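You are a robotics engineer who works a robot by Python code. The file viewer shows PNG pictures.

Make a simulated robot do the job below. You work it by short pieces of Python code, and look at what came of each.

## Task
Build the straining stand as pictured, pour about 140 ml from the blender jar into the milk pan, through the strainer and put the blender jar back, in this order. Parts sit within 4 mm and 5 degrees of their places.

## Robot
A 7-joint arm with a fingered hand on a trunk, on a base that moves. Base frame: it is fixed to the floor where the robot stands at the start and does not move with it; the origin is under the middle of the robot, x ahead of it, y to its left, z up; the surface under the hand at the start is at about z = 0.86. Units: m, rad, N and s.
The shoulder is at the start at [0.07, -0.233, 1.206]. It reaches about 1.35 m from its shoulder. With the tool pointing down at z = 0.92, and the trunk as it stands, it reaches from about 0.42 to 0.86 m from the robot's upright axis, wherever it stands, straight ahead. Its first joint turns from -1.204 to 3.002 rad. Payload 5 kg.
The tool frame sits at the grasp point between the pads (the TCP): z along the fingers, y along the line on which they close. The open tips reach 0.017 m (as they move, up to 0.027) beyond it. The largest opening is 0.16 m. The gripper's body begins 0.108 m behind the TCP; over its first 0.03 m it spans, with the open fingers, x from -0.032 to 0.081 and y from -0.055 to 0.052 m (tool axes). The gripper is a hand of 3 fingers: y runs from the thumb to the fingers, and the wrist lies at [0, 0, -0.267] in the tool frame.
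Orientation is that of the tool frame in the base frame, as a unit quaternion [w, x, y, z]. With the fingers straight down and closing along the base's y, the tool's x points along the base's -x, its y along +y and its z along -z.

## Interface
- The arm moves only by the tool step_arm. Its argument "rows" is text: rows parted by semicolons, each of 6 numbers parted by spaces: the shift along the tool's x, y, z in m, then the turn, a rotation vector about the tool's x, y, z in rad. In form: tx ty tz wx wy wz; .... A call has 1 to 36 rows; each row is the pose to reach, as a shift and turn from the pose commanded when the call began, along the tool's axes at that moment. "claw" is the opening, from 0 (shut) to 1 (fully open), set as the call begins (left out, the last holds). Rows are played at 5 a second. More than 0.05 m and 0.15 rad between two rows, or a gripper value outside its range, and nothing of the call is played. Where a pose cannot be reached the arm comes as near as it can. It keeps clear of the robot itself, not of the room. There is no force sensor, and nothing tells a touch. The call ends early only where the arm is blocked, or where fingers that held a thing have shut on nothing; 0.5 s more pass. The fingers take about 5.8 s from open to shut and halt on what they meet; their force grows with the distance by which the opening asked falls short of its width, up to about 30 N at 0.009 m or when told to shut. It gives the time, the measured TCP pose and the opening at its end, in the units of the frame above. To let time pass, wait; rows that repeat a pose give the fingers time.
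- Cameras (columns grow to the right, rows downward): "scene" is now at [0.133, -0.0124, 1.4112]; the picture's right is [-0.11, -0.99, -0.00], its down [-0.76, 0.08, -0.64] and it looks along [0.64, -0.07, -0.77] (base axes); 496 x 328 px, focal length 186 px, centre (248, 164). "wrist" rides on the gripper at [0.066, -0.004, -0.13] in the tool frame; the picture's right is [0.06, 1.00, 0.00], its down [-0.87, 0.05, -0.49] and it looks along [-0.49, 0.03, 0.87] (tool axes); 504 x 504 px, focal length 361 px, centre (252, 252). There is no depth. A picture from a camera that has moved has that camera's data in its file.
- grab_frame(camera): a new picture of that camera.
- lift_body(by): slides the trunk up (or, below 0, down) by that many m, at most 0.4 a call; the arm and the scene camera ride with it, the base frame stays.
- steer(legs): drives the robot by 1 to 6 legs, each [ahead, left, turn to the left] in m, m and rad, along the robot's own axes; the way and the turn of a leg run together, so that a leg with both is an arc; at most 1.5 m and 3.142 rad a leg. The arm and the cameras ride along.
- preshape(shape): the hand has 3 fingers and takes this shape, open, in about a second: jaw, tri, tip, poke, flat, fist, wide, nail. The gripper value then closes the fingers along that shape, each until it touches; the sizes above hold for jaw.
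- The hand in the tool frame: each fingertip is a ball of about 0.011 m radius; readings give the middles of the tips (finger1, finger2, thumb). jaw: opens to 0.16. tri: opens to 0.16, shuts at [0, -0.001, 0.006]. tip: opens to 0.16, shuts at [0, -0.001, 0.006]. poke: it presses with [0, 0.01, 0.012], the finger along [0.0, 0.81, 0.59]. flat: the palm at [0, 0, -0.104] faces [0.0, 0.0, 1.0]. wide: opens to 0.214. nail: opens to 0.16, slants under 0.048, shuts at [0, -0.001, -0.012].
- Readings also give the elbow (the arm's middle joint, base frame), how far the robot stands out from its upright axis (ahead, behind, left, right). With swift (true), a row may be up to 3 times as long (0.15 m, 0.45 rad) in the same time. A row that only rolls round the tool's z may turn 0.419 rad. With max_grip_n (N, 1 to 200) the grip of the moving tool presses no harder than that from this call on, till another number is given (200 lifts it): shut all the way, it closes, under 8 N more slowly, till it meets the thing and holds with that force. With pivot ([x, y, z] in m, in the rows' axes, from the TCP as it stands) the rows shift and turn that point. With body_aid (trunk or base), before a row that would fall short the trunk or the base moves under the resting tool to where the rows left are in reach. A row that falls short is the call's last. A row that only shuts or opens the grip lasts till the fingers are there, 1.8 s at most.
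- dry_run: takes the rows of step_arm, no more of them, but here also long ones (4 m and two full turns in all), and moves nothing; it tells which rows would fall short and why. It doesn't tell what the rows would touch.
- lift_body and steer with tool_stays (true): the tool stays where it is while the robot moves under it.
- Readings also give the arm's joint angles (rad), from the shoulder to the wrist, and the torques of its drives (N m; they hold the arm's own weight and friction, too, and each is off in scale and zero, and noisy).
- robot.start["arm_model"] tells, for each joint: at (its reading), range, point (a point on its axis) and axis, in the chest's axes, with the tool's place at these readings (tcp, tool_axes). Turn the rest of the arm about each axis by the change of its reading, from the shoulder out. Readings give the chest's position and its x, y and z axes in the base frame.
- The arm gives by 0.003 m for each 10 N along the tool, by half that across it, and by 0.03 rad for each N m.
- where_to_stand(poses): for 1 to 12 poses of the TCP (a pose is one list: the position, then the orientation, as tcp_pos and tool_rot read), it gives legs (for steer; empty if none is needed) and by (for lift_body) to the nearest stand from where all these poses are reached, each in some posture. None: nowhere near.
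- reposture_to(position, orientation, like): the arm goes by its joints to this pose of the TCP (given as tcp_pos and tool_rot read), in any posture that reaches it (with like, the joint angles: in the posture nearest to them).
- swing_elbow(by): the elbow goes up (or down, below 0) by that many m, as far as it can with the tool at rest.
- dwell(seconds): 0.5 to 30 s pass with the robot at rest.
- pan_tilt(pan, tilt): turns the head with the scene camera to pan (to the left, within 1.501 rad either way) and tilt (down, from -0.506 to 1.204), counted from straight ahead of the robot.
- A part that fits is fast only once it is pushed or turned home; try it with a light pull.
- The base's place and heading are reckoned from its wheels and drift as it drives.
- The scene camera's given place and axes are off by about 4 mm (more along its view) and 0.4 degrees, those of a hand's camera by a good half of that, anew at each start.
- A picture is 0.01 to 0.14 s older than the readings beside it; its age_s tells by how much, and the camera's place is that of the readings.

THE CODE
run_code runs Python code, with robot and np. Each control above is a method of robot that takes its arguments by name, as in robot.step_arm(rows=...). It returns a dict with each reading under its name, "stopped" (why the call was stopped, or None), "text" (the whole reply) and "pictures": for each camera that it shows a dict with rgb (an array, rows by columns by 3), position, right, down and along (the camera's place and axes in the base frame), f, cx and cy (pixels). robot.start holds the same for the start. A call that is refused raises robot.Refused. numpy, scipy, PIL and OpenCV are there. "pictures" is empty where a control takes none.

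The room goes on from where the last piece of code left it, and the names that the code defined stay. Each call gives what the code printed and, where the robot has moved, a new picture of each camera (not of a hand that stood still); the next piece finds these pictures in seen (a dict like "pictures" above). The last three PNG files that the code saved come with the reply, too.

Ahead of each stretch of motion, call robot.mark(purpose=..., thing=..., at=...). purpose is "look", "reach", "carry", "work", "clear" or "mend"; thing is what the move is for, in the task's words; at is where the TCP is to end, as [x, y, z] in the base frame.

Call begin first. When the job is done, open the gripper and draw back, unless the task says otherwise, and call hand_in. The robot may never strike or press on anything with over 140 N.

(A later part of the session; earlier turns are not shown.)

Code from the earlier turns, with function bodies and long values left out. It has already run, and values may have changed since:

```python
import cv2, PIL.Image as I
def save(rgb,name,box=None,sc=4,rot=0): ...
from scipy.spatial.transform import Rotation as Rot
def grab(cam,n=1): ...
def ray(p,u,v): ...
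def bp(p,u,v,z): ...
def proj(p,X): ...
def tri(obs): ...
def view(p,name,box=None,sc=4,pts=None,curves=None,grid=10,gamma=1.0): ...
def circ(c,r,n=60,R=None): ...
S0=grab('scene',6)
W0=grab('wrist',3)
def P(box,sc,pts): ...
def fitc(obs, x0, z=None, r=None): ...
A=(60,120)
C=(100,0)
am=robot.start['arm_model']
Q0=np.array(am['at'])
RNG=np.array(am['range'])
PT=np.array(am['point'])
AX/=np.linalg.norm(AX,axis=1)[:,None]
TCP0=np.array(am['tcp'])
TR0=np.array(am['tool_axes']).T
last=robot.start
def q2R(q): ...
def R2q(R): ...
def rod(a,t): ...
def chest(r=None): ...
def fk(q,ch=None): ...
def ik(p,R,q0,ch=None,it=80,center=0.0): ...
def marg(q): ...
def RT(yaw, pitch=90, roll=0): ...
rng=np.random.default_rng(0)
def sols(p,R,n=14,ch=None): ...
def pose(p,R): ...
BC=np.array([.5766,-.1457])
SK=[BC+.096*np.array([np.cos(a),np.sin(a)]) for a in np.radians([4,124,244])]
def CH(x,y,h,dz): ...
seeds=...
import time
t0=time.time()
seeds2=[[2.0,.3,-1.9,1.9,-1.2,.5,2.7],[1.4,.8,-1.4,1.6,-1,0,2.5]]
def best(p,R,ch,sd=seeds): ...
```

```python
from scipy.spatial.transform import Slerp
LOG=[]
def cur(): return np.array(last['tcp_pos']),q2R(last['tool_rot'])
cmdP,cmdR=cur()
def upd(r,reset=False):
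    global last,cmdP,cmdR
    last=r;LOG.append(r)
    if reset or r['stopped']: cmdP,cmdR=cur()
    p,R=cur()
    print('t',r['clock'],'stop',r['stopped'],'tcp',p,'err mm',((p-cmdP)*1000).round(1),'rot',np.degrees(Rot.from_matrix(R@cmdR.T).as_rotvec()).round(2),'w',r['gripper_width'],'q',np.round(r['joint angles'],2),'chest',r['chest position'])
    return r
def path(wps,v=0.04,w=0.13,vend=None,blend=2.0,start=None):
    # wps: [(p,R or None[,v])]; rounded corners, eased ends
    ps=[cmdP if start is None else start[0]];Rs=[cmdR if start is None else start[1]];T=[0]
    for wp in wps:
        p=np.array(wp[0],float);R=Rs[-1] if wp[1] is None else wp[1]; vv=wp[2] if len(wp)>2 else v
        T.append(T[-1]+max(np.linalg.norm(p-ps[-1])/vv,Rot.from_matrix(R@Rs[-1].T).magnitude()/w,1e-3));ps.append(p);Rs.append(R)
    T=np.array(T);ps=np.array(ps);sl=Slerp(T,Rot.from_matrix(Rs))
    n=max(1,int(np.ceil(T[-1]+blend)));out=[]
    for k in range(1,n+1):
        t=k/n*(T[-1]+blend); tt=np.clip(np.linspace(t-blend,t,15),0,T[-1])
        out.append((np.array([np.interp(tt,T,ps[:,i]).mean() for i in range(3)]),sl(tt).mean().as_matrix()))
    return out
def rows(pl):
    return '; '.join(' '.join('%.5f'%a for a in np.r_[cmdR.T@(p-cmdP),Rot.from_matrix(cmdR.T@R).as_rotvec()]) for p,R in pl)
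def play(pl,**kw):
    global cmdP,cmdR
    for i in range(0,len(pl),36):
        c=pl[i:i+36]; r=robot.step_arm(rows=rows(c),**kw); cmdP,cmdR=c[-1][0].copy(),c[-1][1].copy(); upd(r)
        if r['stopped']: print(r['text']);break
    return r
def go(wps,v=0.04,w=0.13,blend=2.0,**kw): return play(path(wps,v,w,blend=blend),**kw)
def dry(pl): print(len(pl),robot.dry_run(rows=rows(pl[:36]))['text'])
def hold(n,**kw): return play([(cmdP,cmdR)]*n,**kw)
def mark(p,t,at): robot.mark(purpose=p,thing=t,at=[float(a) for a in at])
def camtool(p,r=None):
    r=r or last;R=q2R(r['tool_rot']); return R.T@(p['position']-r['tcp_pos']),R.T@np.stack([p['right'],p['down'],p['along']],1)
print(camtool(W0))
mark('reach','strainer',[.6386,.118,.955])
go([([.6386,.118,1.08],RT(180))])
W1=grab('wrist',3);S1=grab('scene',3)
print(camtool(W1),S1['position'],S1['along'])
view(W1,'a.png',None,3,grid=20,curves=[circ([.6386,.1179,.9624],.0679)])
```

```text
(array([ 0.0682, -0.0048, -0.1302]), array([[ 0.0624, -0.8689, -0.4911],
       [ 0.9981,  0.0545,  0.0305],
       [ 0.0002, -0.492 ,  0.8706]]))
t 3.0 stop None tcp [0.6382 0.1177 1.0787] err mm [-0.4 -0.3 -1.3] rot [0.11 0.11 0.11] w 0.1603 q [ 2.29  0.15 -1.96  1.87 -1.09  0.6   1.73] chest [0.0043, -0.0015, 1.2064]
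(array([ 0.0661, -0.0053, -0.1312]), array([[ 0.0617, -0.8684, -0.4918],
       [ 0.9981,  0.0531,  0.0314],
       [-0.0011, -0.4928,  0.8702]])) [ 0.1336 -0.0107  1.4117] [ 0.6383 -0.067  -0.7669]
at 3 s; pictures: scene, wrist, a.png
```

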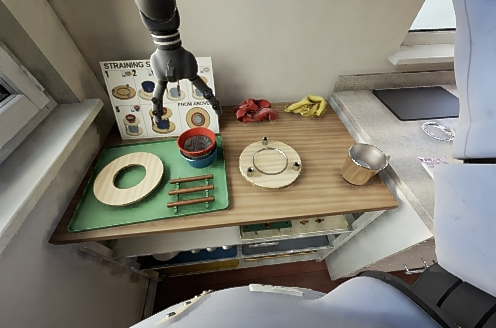

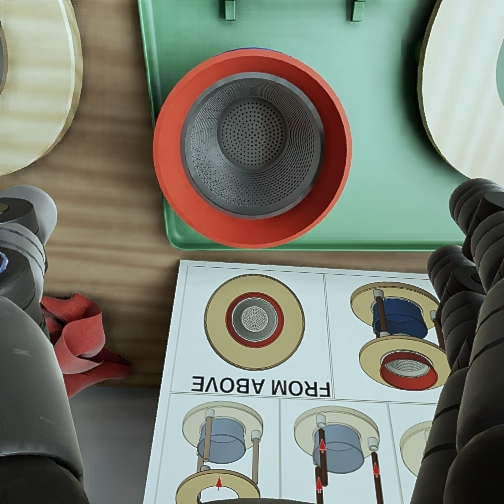

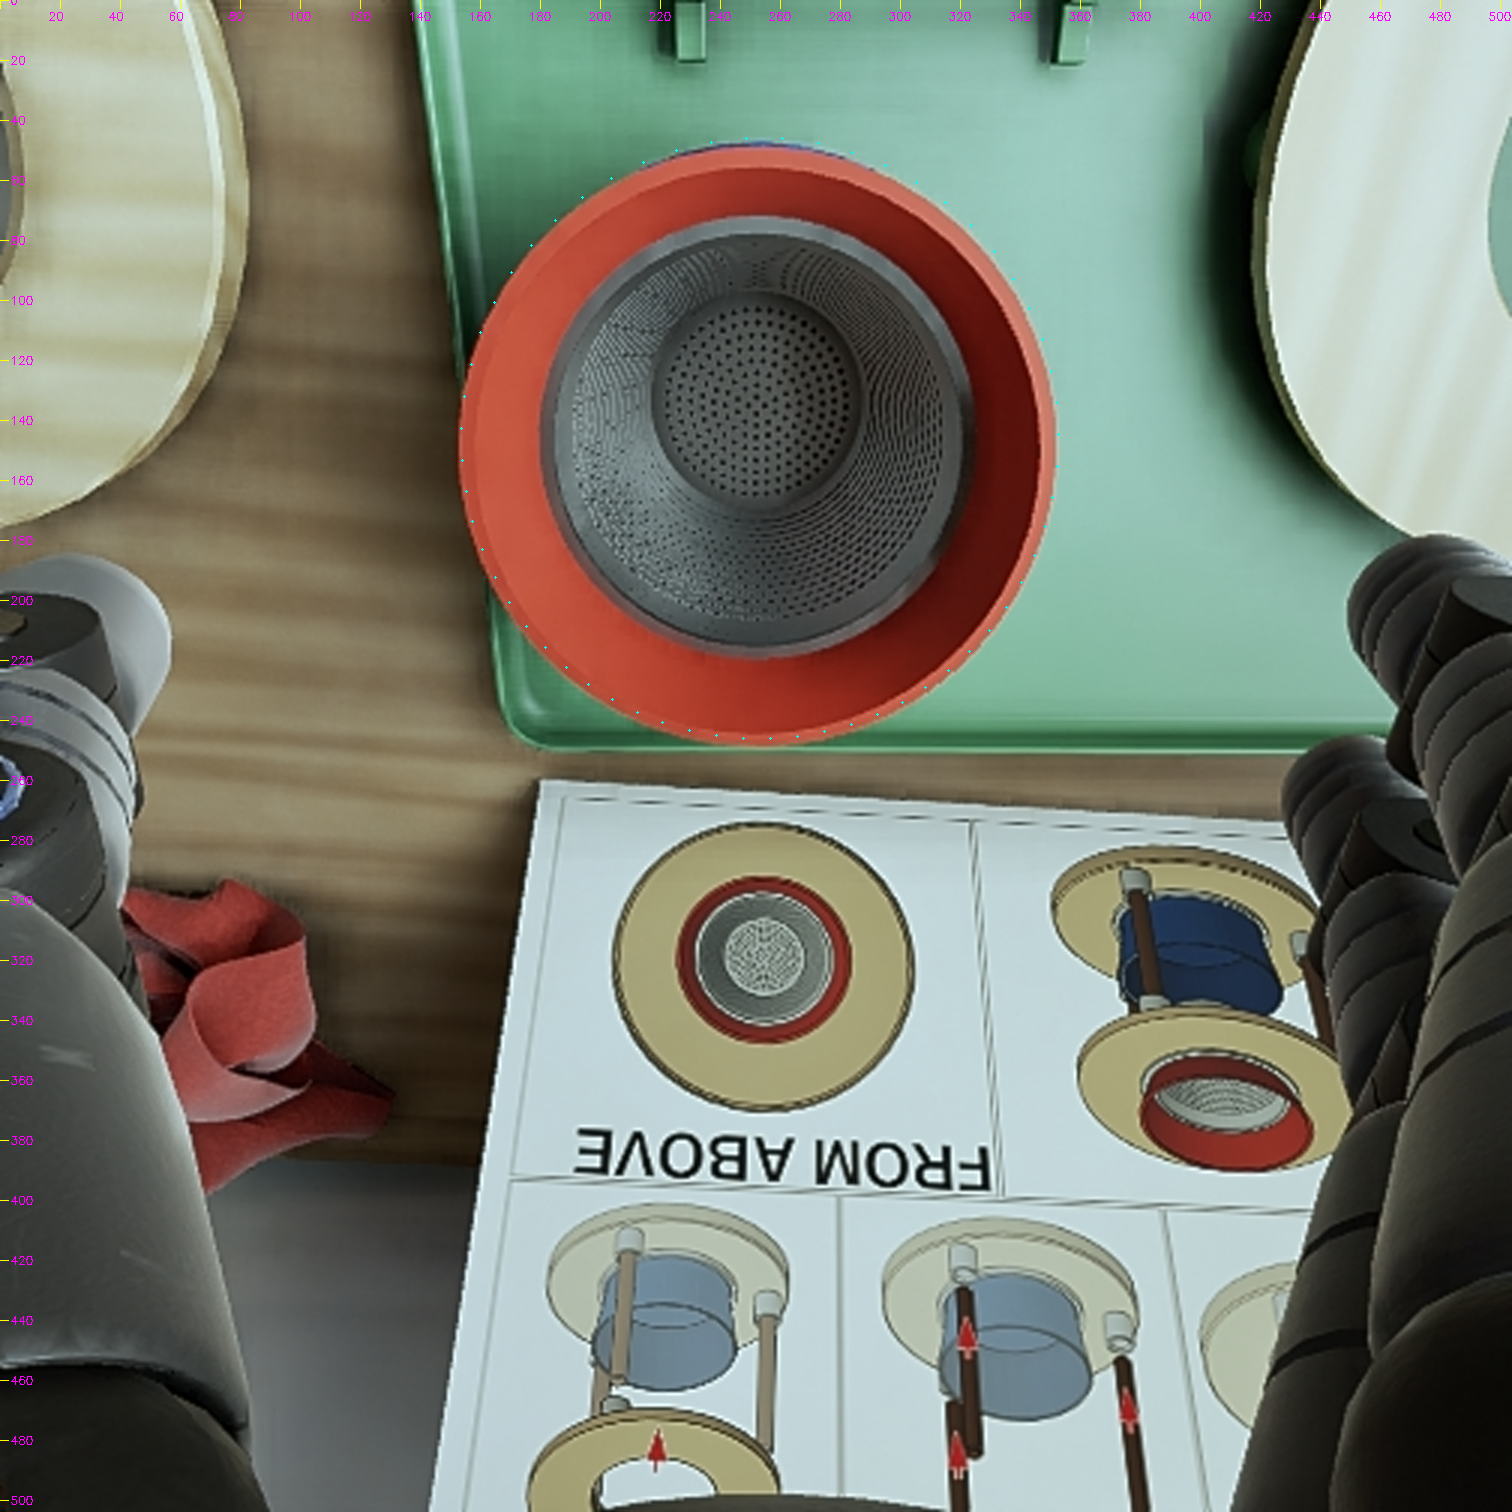

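```python
from scipy.ndimage import map_coordinates,gaussian_filter
def samp(im,uv): return np.stack([map_coordinates(im[...,c],[uv[...,1]-.5,uv[...,0]-.5],order=1,mode='nearest') for c in range(3)],-1)
def snap(p,c,r,win=3,ang=None,n=72,R=None,thr=4):
    q=proj(p,circ(c,r,n,R));tg=np.roll(q,-1,0)-np.roll(q,1,0);nr=np.stack([tg[:,1],-tg[:,0]],1);nr/=np.linalg.norm(nr,axis=1)[:,None]
    im=gaussian_filter(p['rgb'].astype(float),(.6,.6,0));s=np.arange(-win,win+.01,.1);out=[];H,W=im.shape[:2]
    for i in range(n):
        a=360*i/n
        if ang is not None and not any((a-a0)%360<=(a1-a0) for a0,a1 in ang): continue
        if not(win<q[i,0]<W-win and win<q[i,1]<H-win): continue
        uv=q[i]+s[:,None]*nr[i]; g=np.linalg.norm(samp(im,uv+.6*nr[i])-samp(im,uv-.6*nr[i]),axis=-1);k=g.argmax()
        if 0<k<len(s)-1 and g[k]>thr: out.append(tuple(uv[k]))
    return out
Z=(0,0)
o=[(p,snap(p,[.639,.1179,.9624],.0679,2.5)) for p in (W0,W1)]
print('top',fitc(o,[.64,.118,.96,.068]))
print('collar bottom',fitc([(W0,P(C,4,[(1136,340),(1200,195),(1370,102),(1475,160),(1511,255),(1440,420),(1280,508),(1180,460)])),(W1,P(Z,3,[(540,435),(757,215),(975,430),(757,660),(610,275),(905,600)]))],[.64,.118,.94,.05]))
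print('bottom',fitc([(W0,P(C,4,[(1255,195),(1334,280),(1215,407),(1300,362),(1310,217),(1160,382)])),(W1,P(Z,3,[(651,400),(757,292),(863,400),(757,512)]))],[.64,.118,.9,.03]))
print('pan rim',fitc([(W0,P(C,4,[(1068,340),(1110,200),(1200,105),(1330,48),(1100,470),(1180,528)])),(W1,P(Z,3,[(757,142),(660,160),(850,158)])),(S0,P(A,8,[(956,255),(985,305),(1070,328),(1180,295),(1240,245),(1256,205)]))],[.64,.118,.92,.065]))
print('pan bottom',fitc([(W0,P(C,4,[(1055,305),(1075,235),(1063,370)])),(S0,P(A,8,[(1030,362),(1110,386),(1200,355),(1245,305)]))],[.64,.118,.87,.055]))
print('card corner',tri([(W0,*P(C,4,[(953,689)])[0]),(W1,540/3,780/3)]))
view(W1,'a.png',(140,250,470,504),5,grid=0)
im=I.open('a.png').rotate(180);im.save('a.png')
view(W1,'b.png',(380,0,504,190),7,grid=10,gamma=.5)
view(S1,'c.png',(120,0,250,180),7,grid=10,gamma=.6)
```

```text
top (array([0.6396, 0.1173, 0.9632, 0.0677]), np.float64(1.0099754454033858))
collar bottom (array([0.6393, 0.1175, 0.9411, 0.0537]), np.float64(0.6801501383901533))
bottom (array([0.6398, 0.1175, 0.8763, 0.0318]), np.float64(0.5575137357059226))
pan rim (array([0.6397, 0.1168, 0.9249, 0.0686]), np.float64(0.895390311972335))
pan bottom (array([0.6352, 0.1175, 0.8871, 0.0644]), np.float64(0.498350167986843))
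card corner (array([0.7784, 0.0471, 0.8699]), [array([0.08, 0.18]), array([-0.12, -0.26])])
at 3 s; pictures: a.png, b.png, c.png
```

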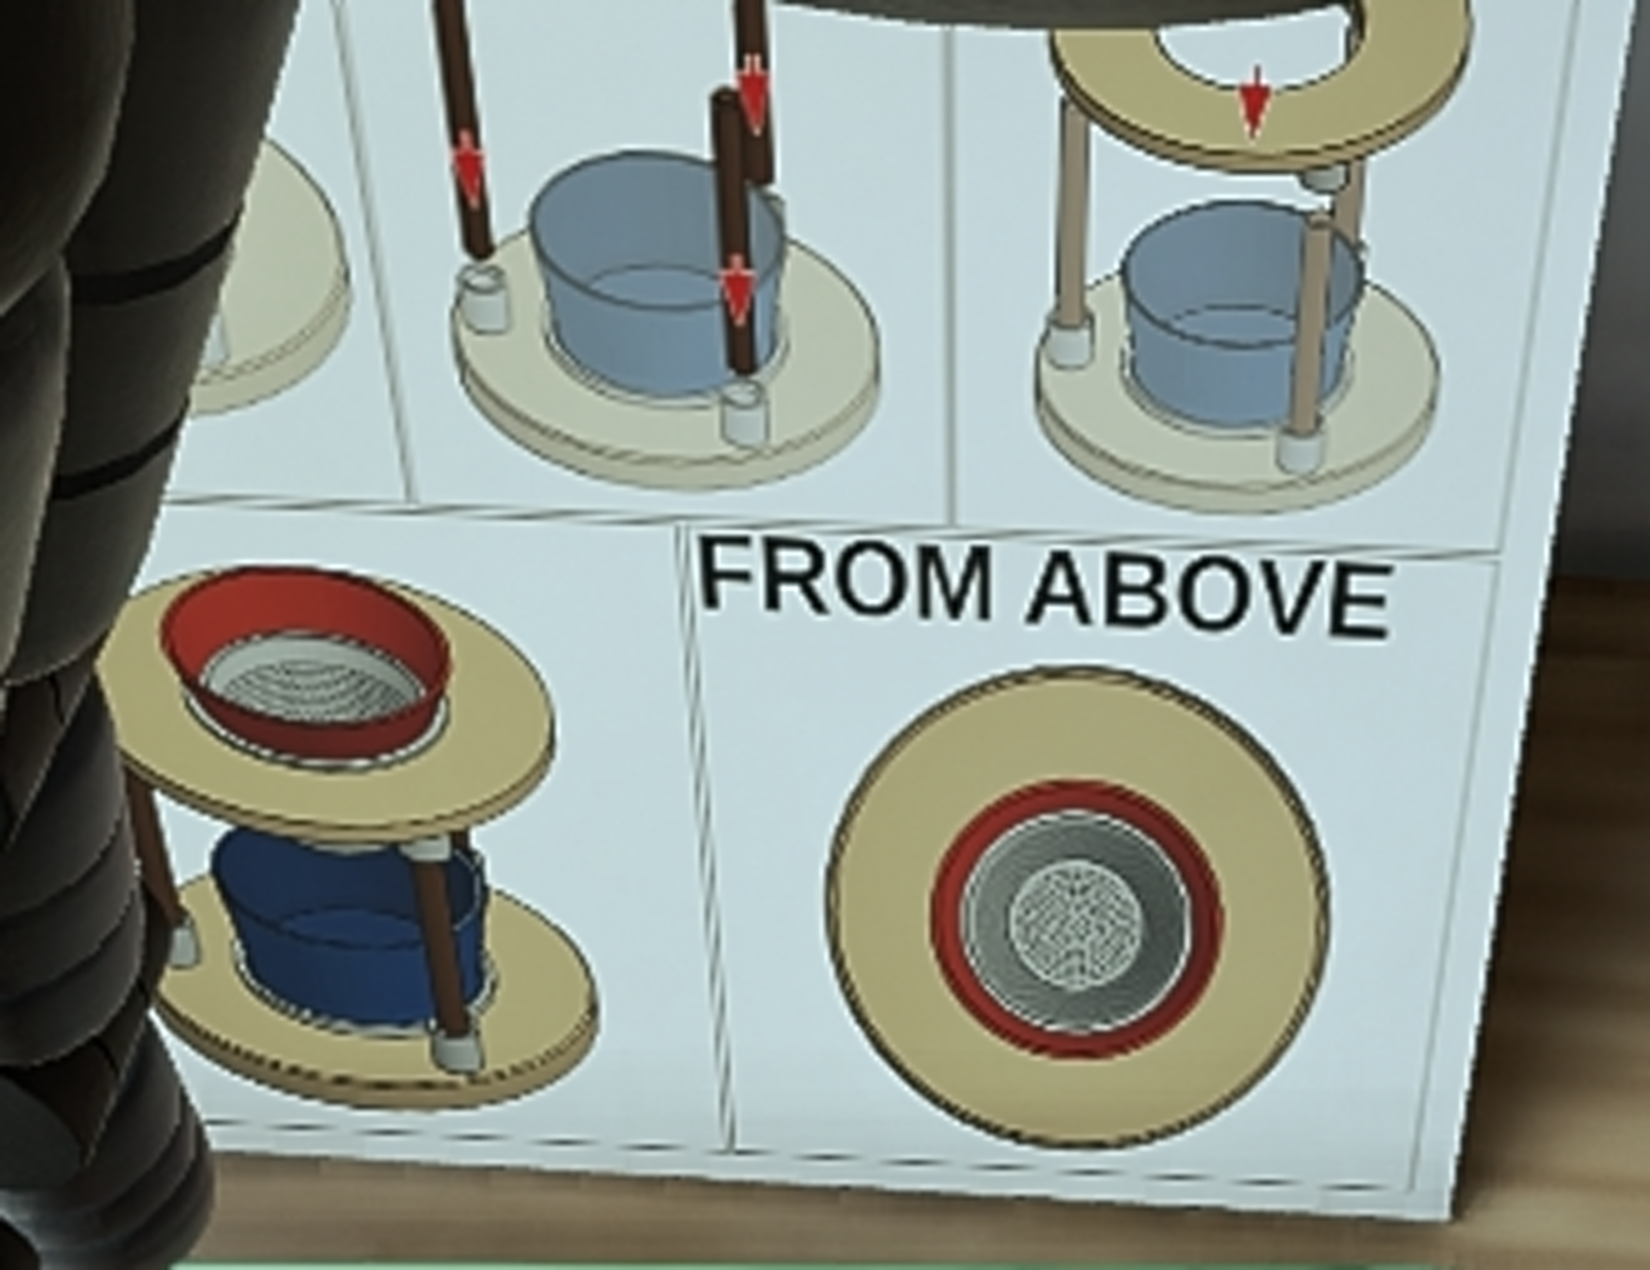

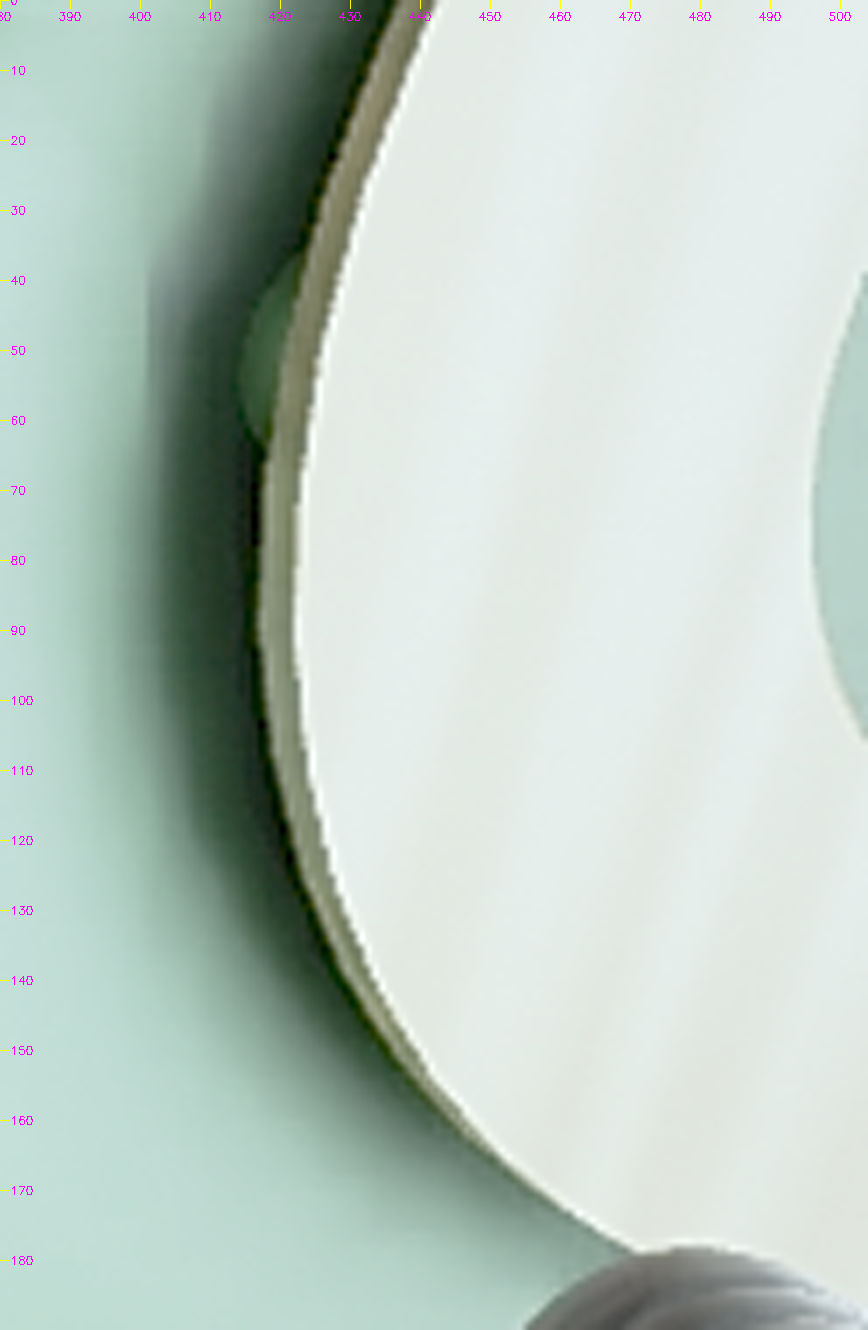

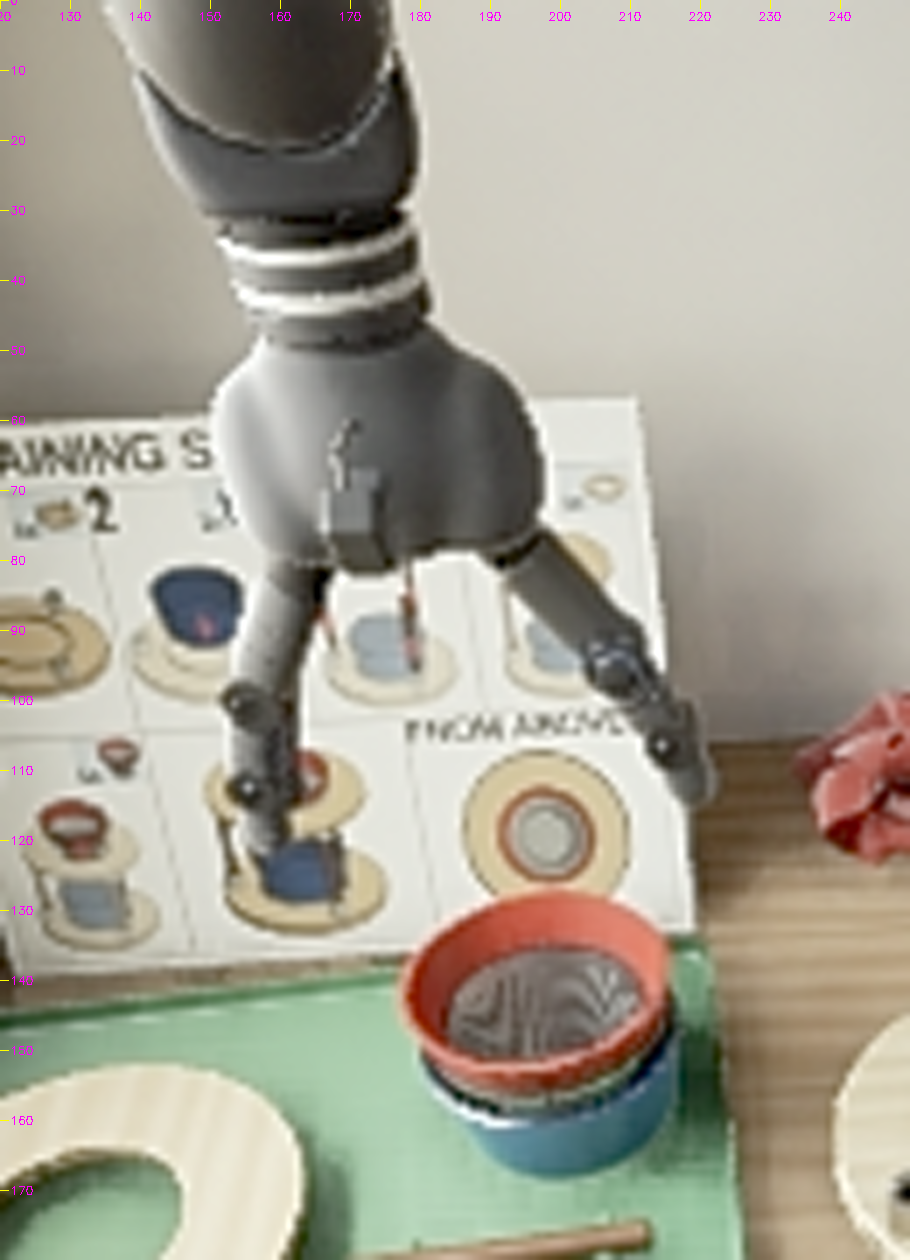

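```python
go([([.6395,.1175,.985],None),([.6395,.1175,.961],None,.02)])
hold(2,claw=.72,max_grip_n=12)
print(last['fingertips'],last['joint torques'])
W2=grab('wrist',3);S2=grab('scene',3)
view(W2,'a.png',None,3,grid=20,curves=[circ([.6396,.1173,.9632],.0677)])
view(S2,'c.png',(140,70,250,180),8,grid=10,gamma=.6)
```

```text
t 4.6 stop None tcp [0.6384 0.1159 0.9603] err mm [-1.1 -1.6 -0.7] rot [-0.11 -0.    0.11] w 0.1603 q [ 2.15  0.12 -2.03  1.92 -1.03  0.42  1.78] chest [0.0045, -0.0015, 1.2064]
t 6.3 stop None tcp [0.6384 0.116  0.9607] err mm [-1.1 -1.5 -0.3] rot [-0.23 -0.    0.11] w 0.1234 q [ 2.15  0.12 -2.03  1.92 -1.03  0.42  1.78] chest [0.0045, -0.0014, 1.2064]
[[0.0146, 0.0694, 0.0068], [-0.0149, 0.0706, 0.0059], [0.0006, -0.0771, 0.0051]] [44.72, 5.85, 14.02, -6.97, -0.15, -0.2, 0.44]
at 6 s; pictures: scene, wrist, a.png, c.png
```

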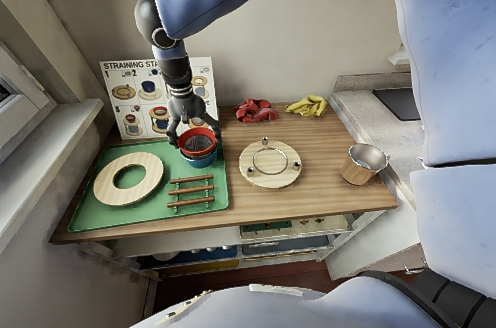

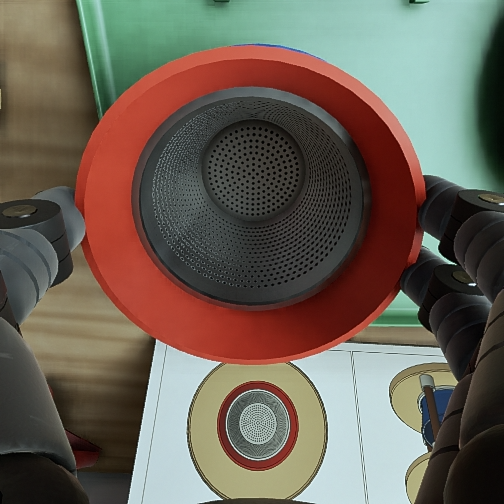

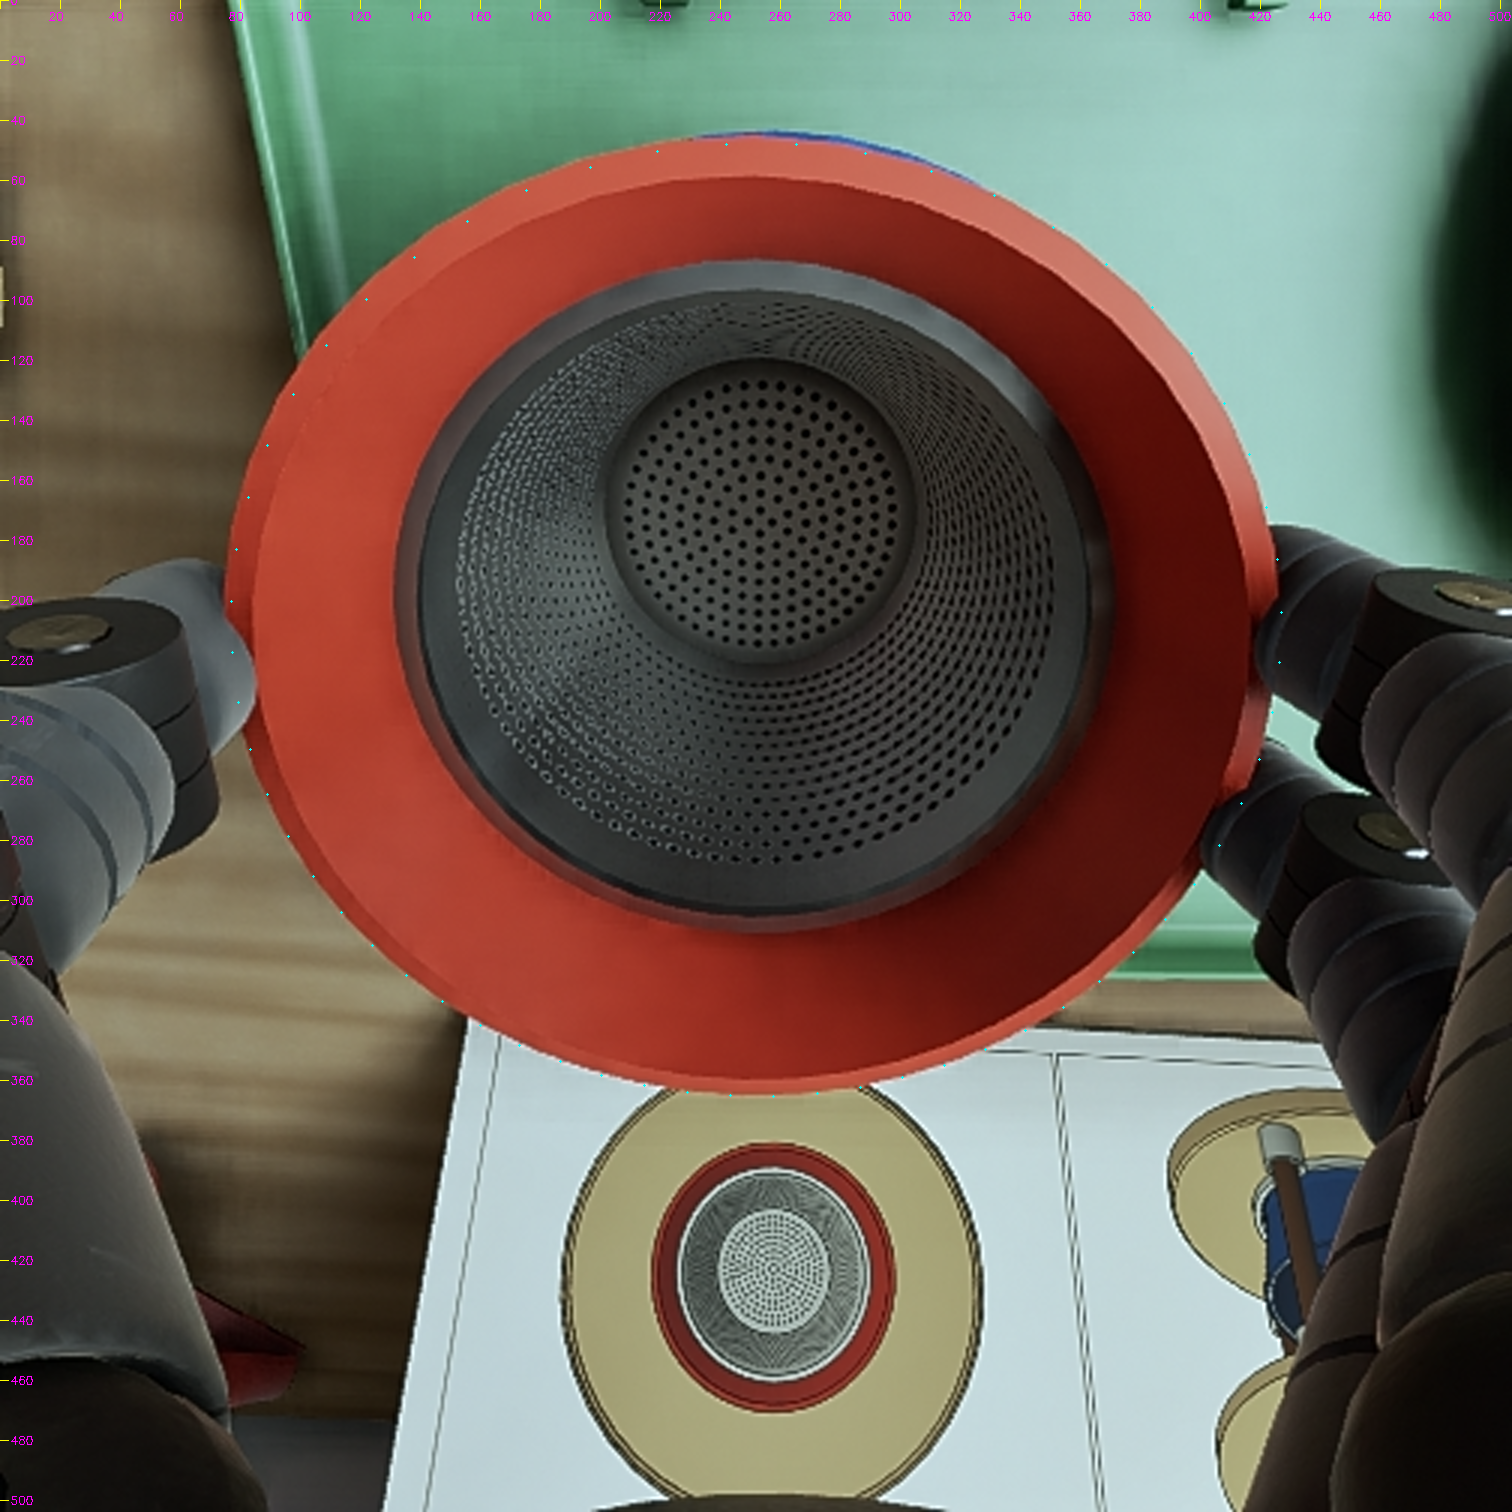

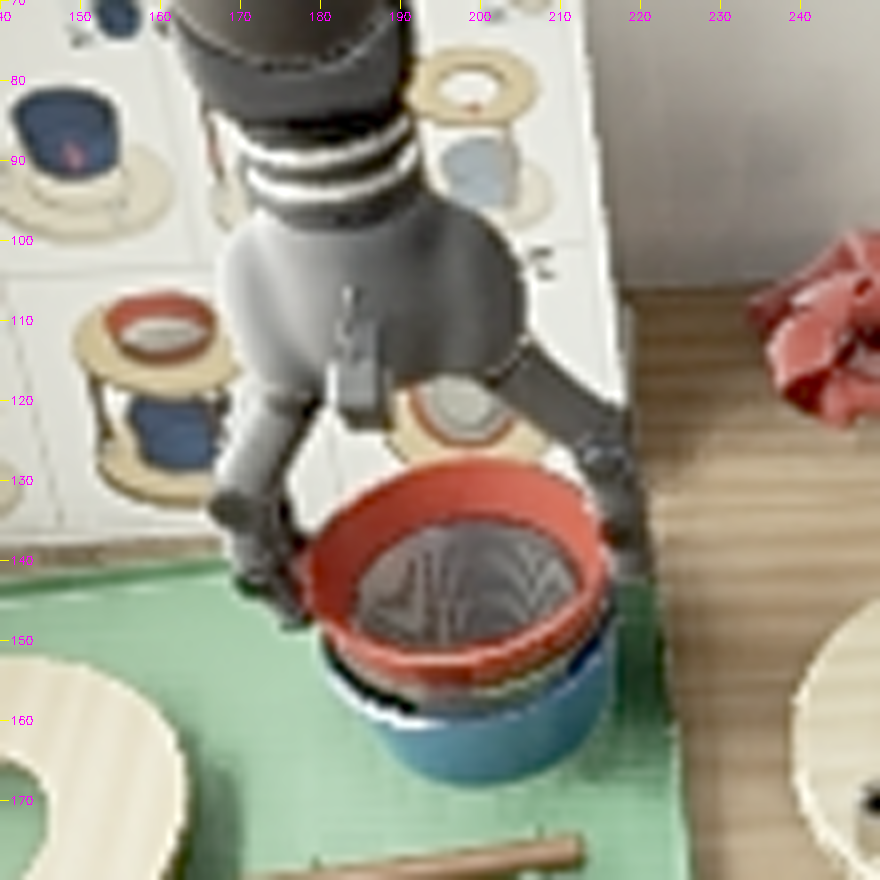

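```python
print('card corner',tri([(W0,*P(C,4,[(953,689)])[0]),(W1,540/3,780/3),(W2,469/3,1016/3)]))
SP=np.array([.70,-.335])
mark('carry','strainer',[*SP,.955])
pl=path([([.6395,.1175,1.045],None,.025),([.69,-.27,1.03],None),([*SP,1.0],None),([*SP,.968],None,.02)])
dry(pl)
```

```text
card corner (array([0.7784, 0.0476, 0.8715]), [array([0.64, 0.53]), array([0.11, 0.54]), array([-1.33, -1.83])])
19 every row is in reach
fingertips at the last pose, as now bent (base frame): [[0.683, -0.265, 0.962], [0.713, -0.264, 0.963], [0.698, -0.412, 0.964]]
at 6 s; pictures: scene, wrist
```

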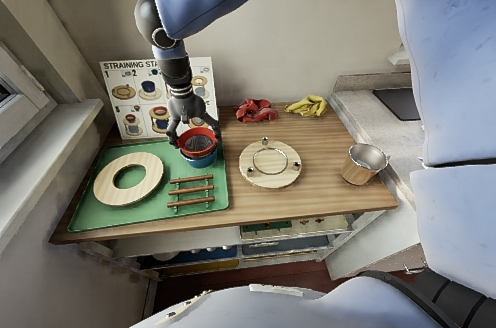

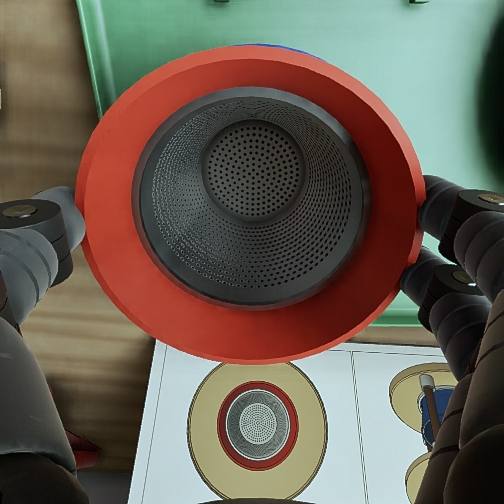

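```python
play(pl)
print(last['fingertips'],last['joint torques'])
W3=grab('wrist',3);S3=grab('scene',3)
view(S3,'c.png',(160,80,400,200),6,grid=10,gamma=.8,curves=[circ([.6397,.117,.925],.0686)])
```

```text
t 10.7 stop None tcp [ 0.6986 -0.3348  0.9692] err mm [-1.4  0.2  1.2] rot [-0.11 -0.    0.11] w 0.1225 q [ 2.28  0.8  -2.31  1.99 -1.22  0.35  1.07] chest [0.0056, -0.0074, 1.2055]
[[0.0152, 0.0698, 0.0064], [-0.0149, 0.0706, 0.0059], [0.0006, -0.0771, 0.0051]] [40.88, -16.07, 16.44, -6.57, -0.11, -0.17, 0.26]
at 11 s; pictures: scene, wrist, c.png
```

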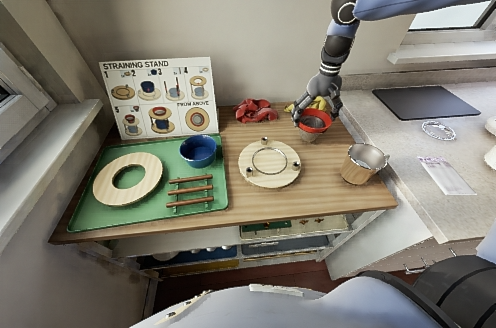

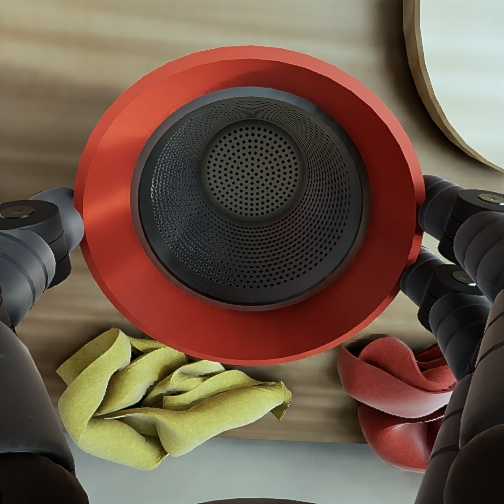

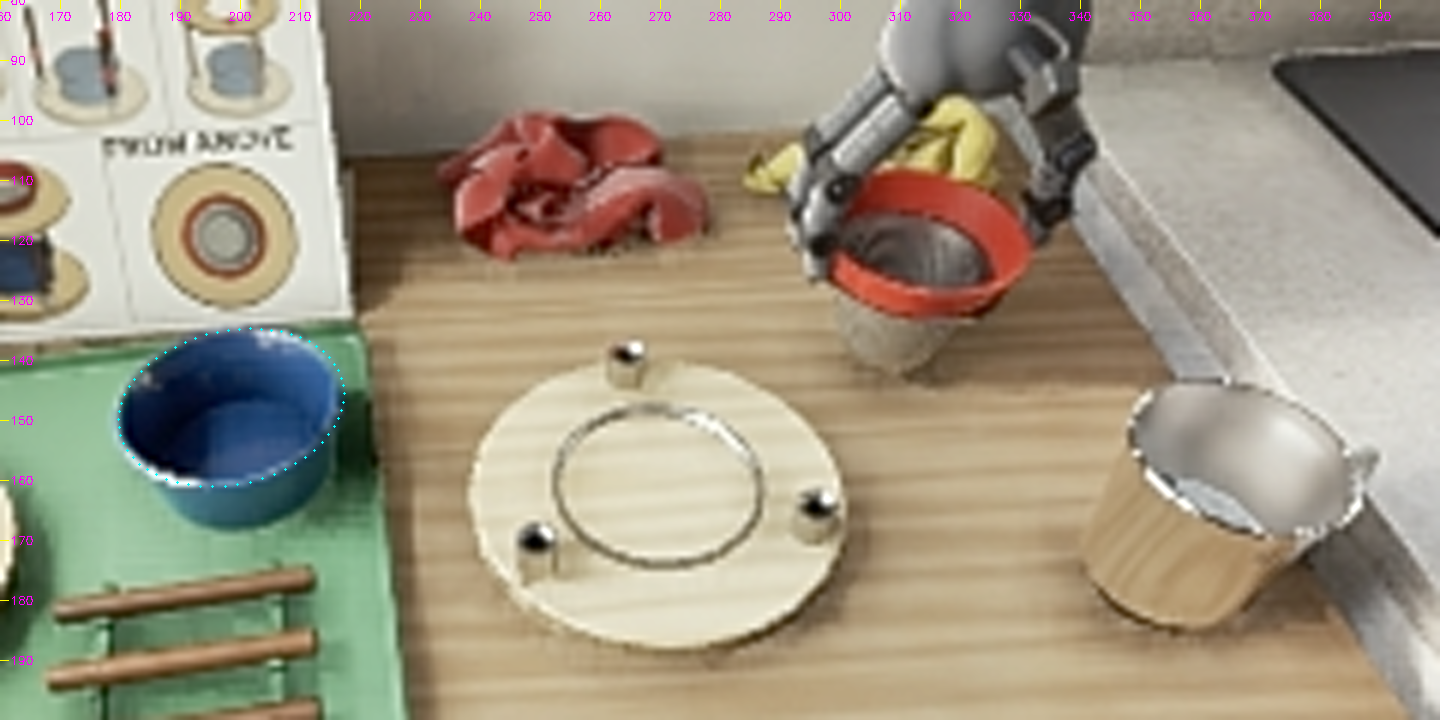

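```python
cv=[circ([.5766,-.1457,.882],.118,180),circ([.5766,-.1457,.865],.118,180)]
view(W3,'a.png',(380,0,504,190),7,curves=cv,gamma=.7)
view(W1,'b.png',(0,0,124,190),7,curves=cv,gamma=.8)
```

```text
at 11 s; pictures: a.png, b.png
```

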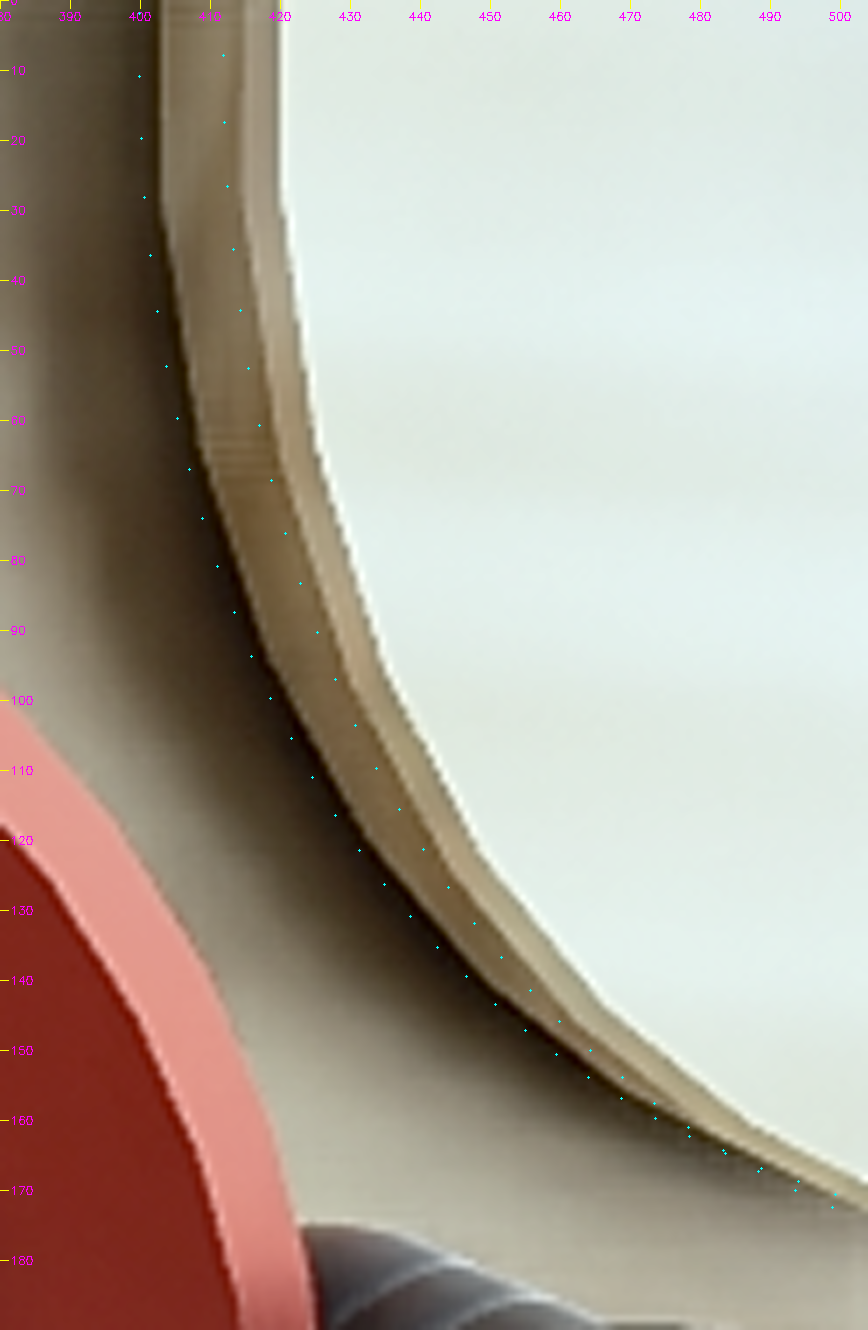

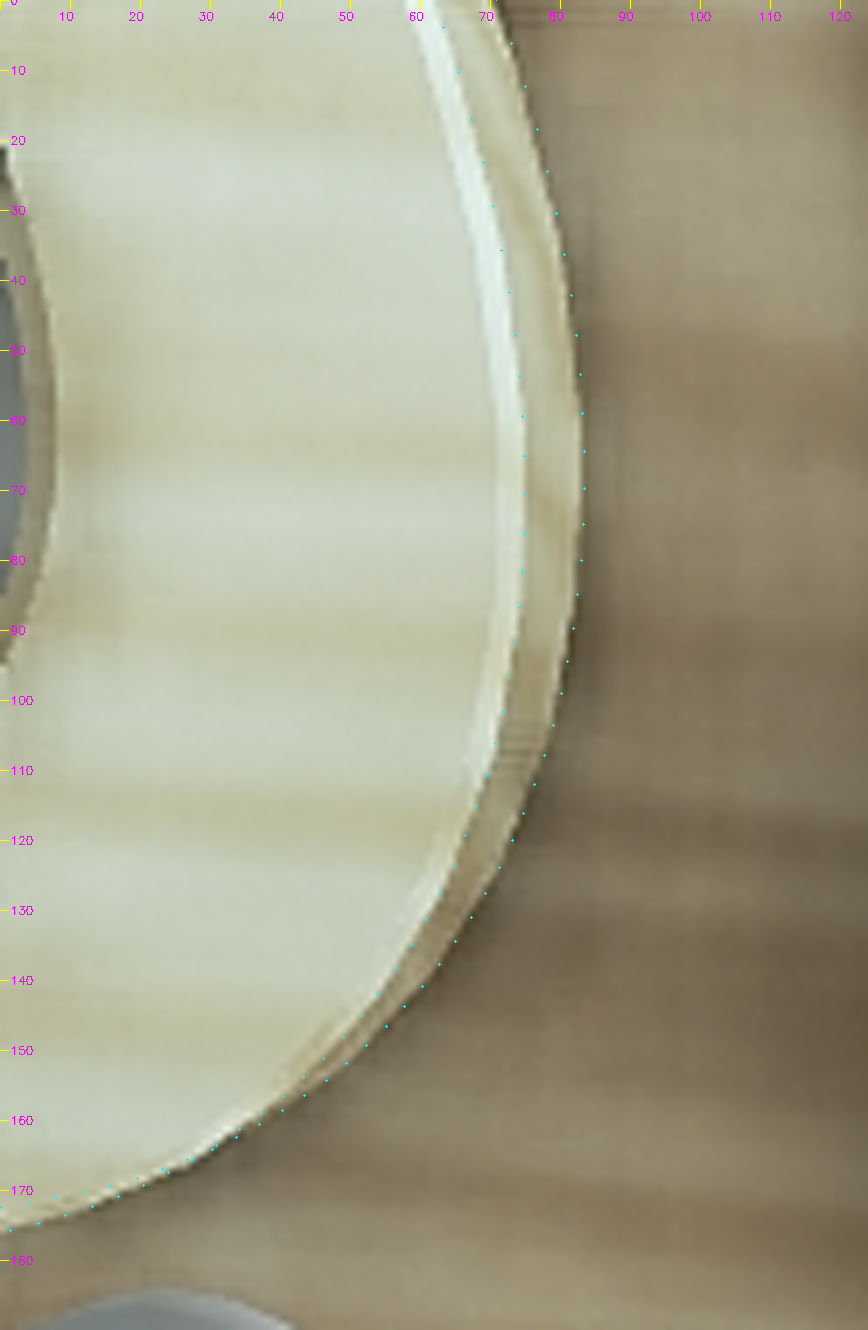

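```python
go([([*SP,.952],None,.01)],blend=1)
print(last['fingertips'],last['joint torques'])
W4=grab('wrist',3)
def shift(a,b,box):
    f=lambda p:cv2.cvtColor(p['rgb'],cv2.COLOR_RGB2GRAY).astype(np.float32)
    A_,B_=f(a),f(b);m=12
    T=A_[box[1]:box[3],box[0]:box[2]];x0,y0=max(0,box[0]-m),max(0,box[1]-m);r=cv2.matchTemplate(B_[y0:box[3]+m,x0:box[2]+m],T,cv2.TM_CCOEFF_NORMED)
    y,x=np.unravel_index(r.argmax(),r.shape);dx=dy=0
    if 0<x<r.shape[1]-1: dx=.5*(r[y,x-1]-r[y,x+1])/(r[y,x-1]-2*r[y,x]+r[y,x+1])
    if 0<y<r.shape[0]-1: dy=.5*(r[y-1,x]-r[y+1,x])/(r[y-1,x]-2*r[y,x]+r[y+1,x])
    return round(float(x+dx+x0-box[0]),2),round(float(y+dy+y0-box[1]),2),round(float(r.max()),3)
print(shift(W2,W3,(195,115,310,228)),shift(W3,W4,(195,115,310,228)))
```

```text
t 11.7 stop None tcp [ 0.6967 -0.3357  0.9512] err mm [-3.3 -0.7 -0.8] rot [-0.11 -0.    0.11] w 0.1225 q [ 2.26  0.81 -2.31  1.99 -1.2   0.33  1.07] chest [0.0058, -0.0075, 1.2055]
[[0.0152, 0.0698, 0.0064], [-0.0149, 0.0706, 0.0059], [0.0006, -0.0771, 0.0051]] [41.12, -15.31, 16.72, -5.8, -0.17, -0.33, 0.11]
(-1.03, 0.06, 0.799) (-0.0, 0.08, 0.985)
at 12 s; pictures: scene, wrist
```

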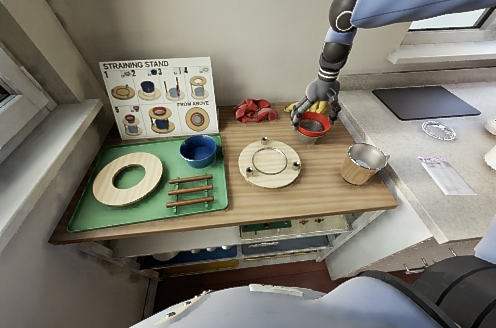

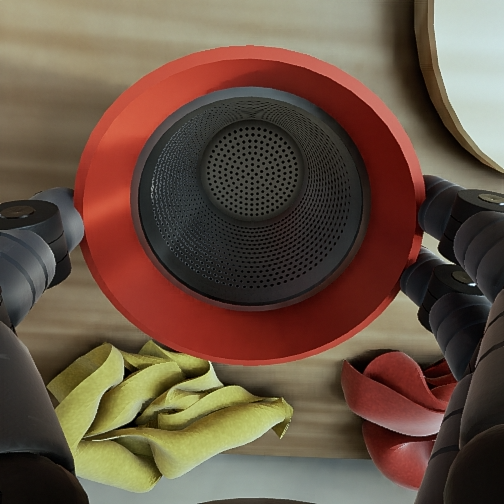

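```python
def force(r,r0):
    p,R,pts,axs=fk(r['joint angles'],chest(r));J=np.cross(axs,p-pts)
    w=1/np.array([.5,.5,.4,.4,.15,.15,.15]);d=np.array(r['joint torques'])-r0['joint torques']
    return -np.linalg.lstsq(J*w[:,None],d*w,rcond=None)[0].round(1)
r0=last
go([([*SP,.949],None,.01)],blend=.5)
print(last['fingertips'],last['joint torques'],force(last,r0))
W5=grab('wrist',3);print(shift(W4,W5,(195,115,310,228)),shift(W4,W5,(150,330,350,380)),W3['position'],W4['position'],W5['position'])
```

```text
t 12.1 stop None tcp [ 0.6985 -0.335   0.9512] err mm [-1.5  0.   2.2] rot [-0.23 -0.11  0.11] w 0.1224 q [ 2.26  0.81 -2.31  1.99 -1.2   0.32  1.07] chest [0.0054, -0.0073, 1.2056]
[[0.0152, 0.0698, 0.0064], [-0.0149, 0.0706, 0.0059], [0.0006, -0.0771, 0.0051]] [37.49, -14.4, 14.04, -4.67, -0.11, -0.41, 0.65] [-0.2  0.1  6.3]
(-0.16, 0.03, 0.962) (-0.22, 0.25, 0.985) [ 0.6311 -0.3377  1.0996] [ 0.631  -0.3392  1.0814] [ 0.6316 -0.3374  1.0814]
at 12 s; pictures: scene, wrist
```

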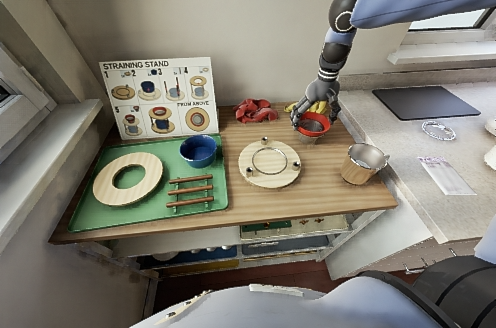

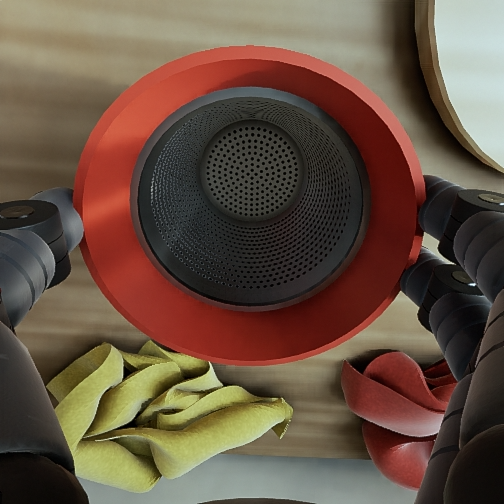

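```python
mark('clear','strainer',[*SP,1.02])
hold(1,claw=1.0)
mark('reach','milk pan',[.6395,.117,.92])
go([([*SP,1.02],None,.03),([.6405,.1175,1.02],None),([.6405,.1175,.985],None)])
W6=grab('wrist',3);S6=grab('scene',3)
view(W6,'a.png',None,3,grid=20,curves=[circ([.6397,.117,.925],.0686),circ([.6397,.117,.872],.058)],gamma=.6)
```

```text
t 13.5 stop None tcp [ 0.6979 -0.335   0.9489] err mm [-2.1  0.  -0.1] rot [-0.11 -0.    0.11] w 0.1599 q [ 2.26  0.81 -2.31  1.99 -1.2   0.32  1.07] chest [0.0057, -0.0074, 1.2055]
t 17.3 stop None tcp [0.6397 0.1179 0.9859] err mm [-0.8  0.4  0.9] rot [-0.23 -0.    0.11] w 0.1598 q [ 2.14  0.15 -1.95  1.9  -1.12  0.43  1.75] chest [0.0051, -0.0026, 1.2063]
at 17 s; pictures: scene, wrist, a.png
```

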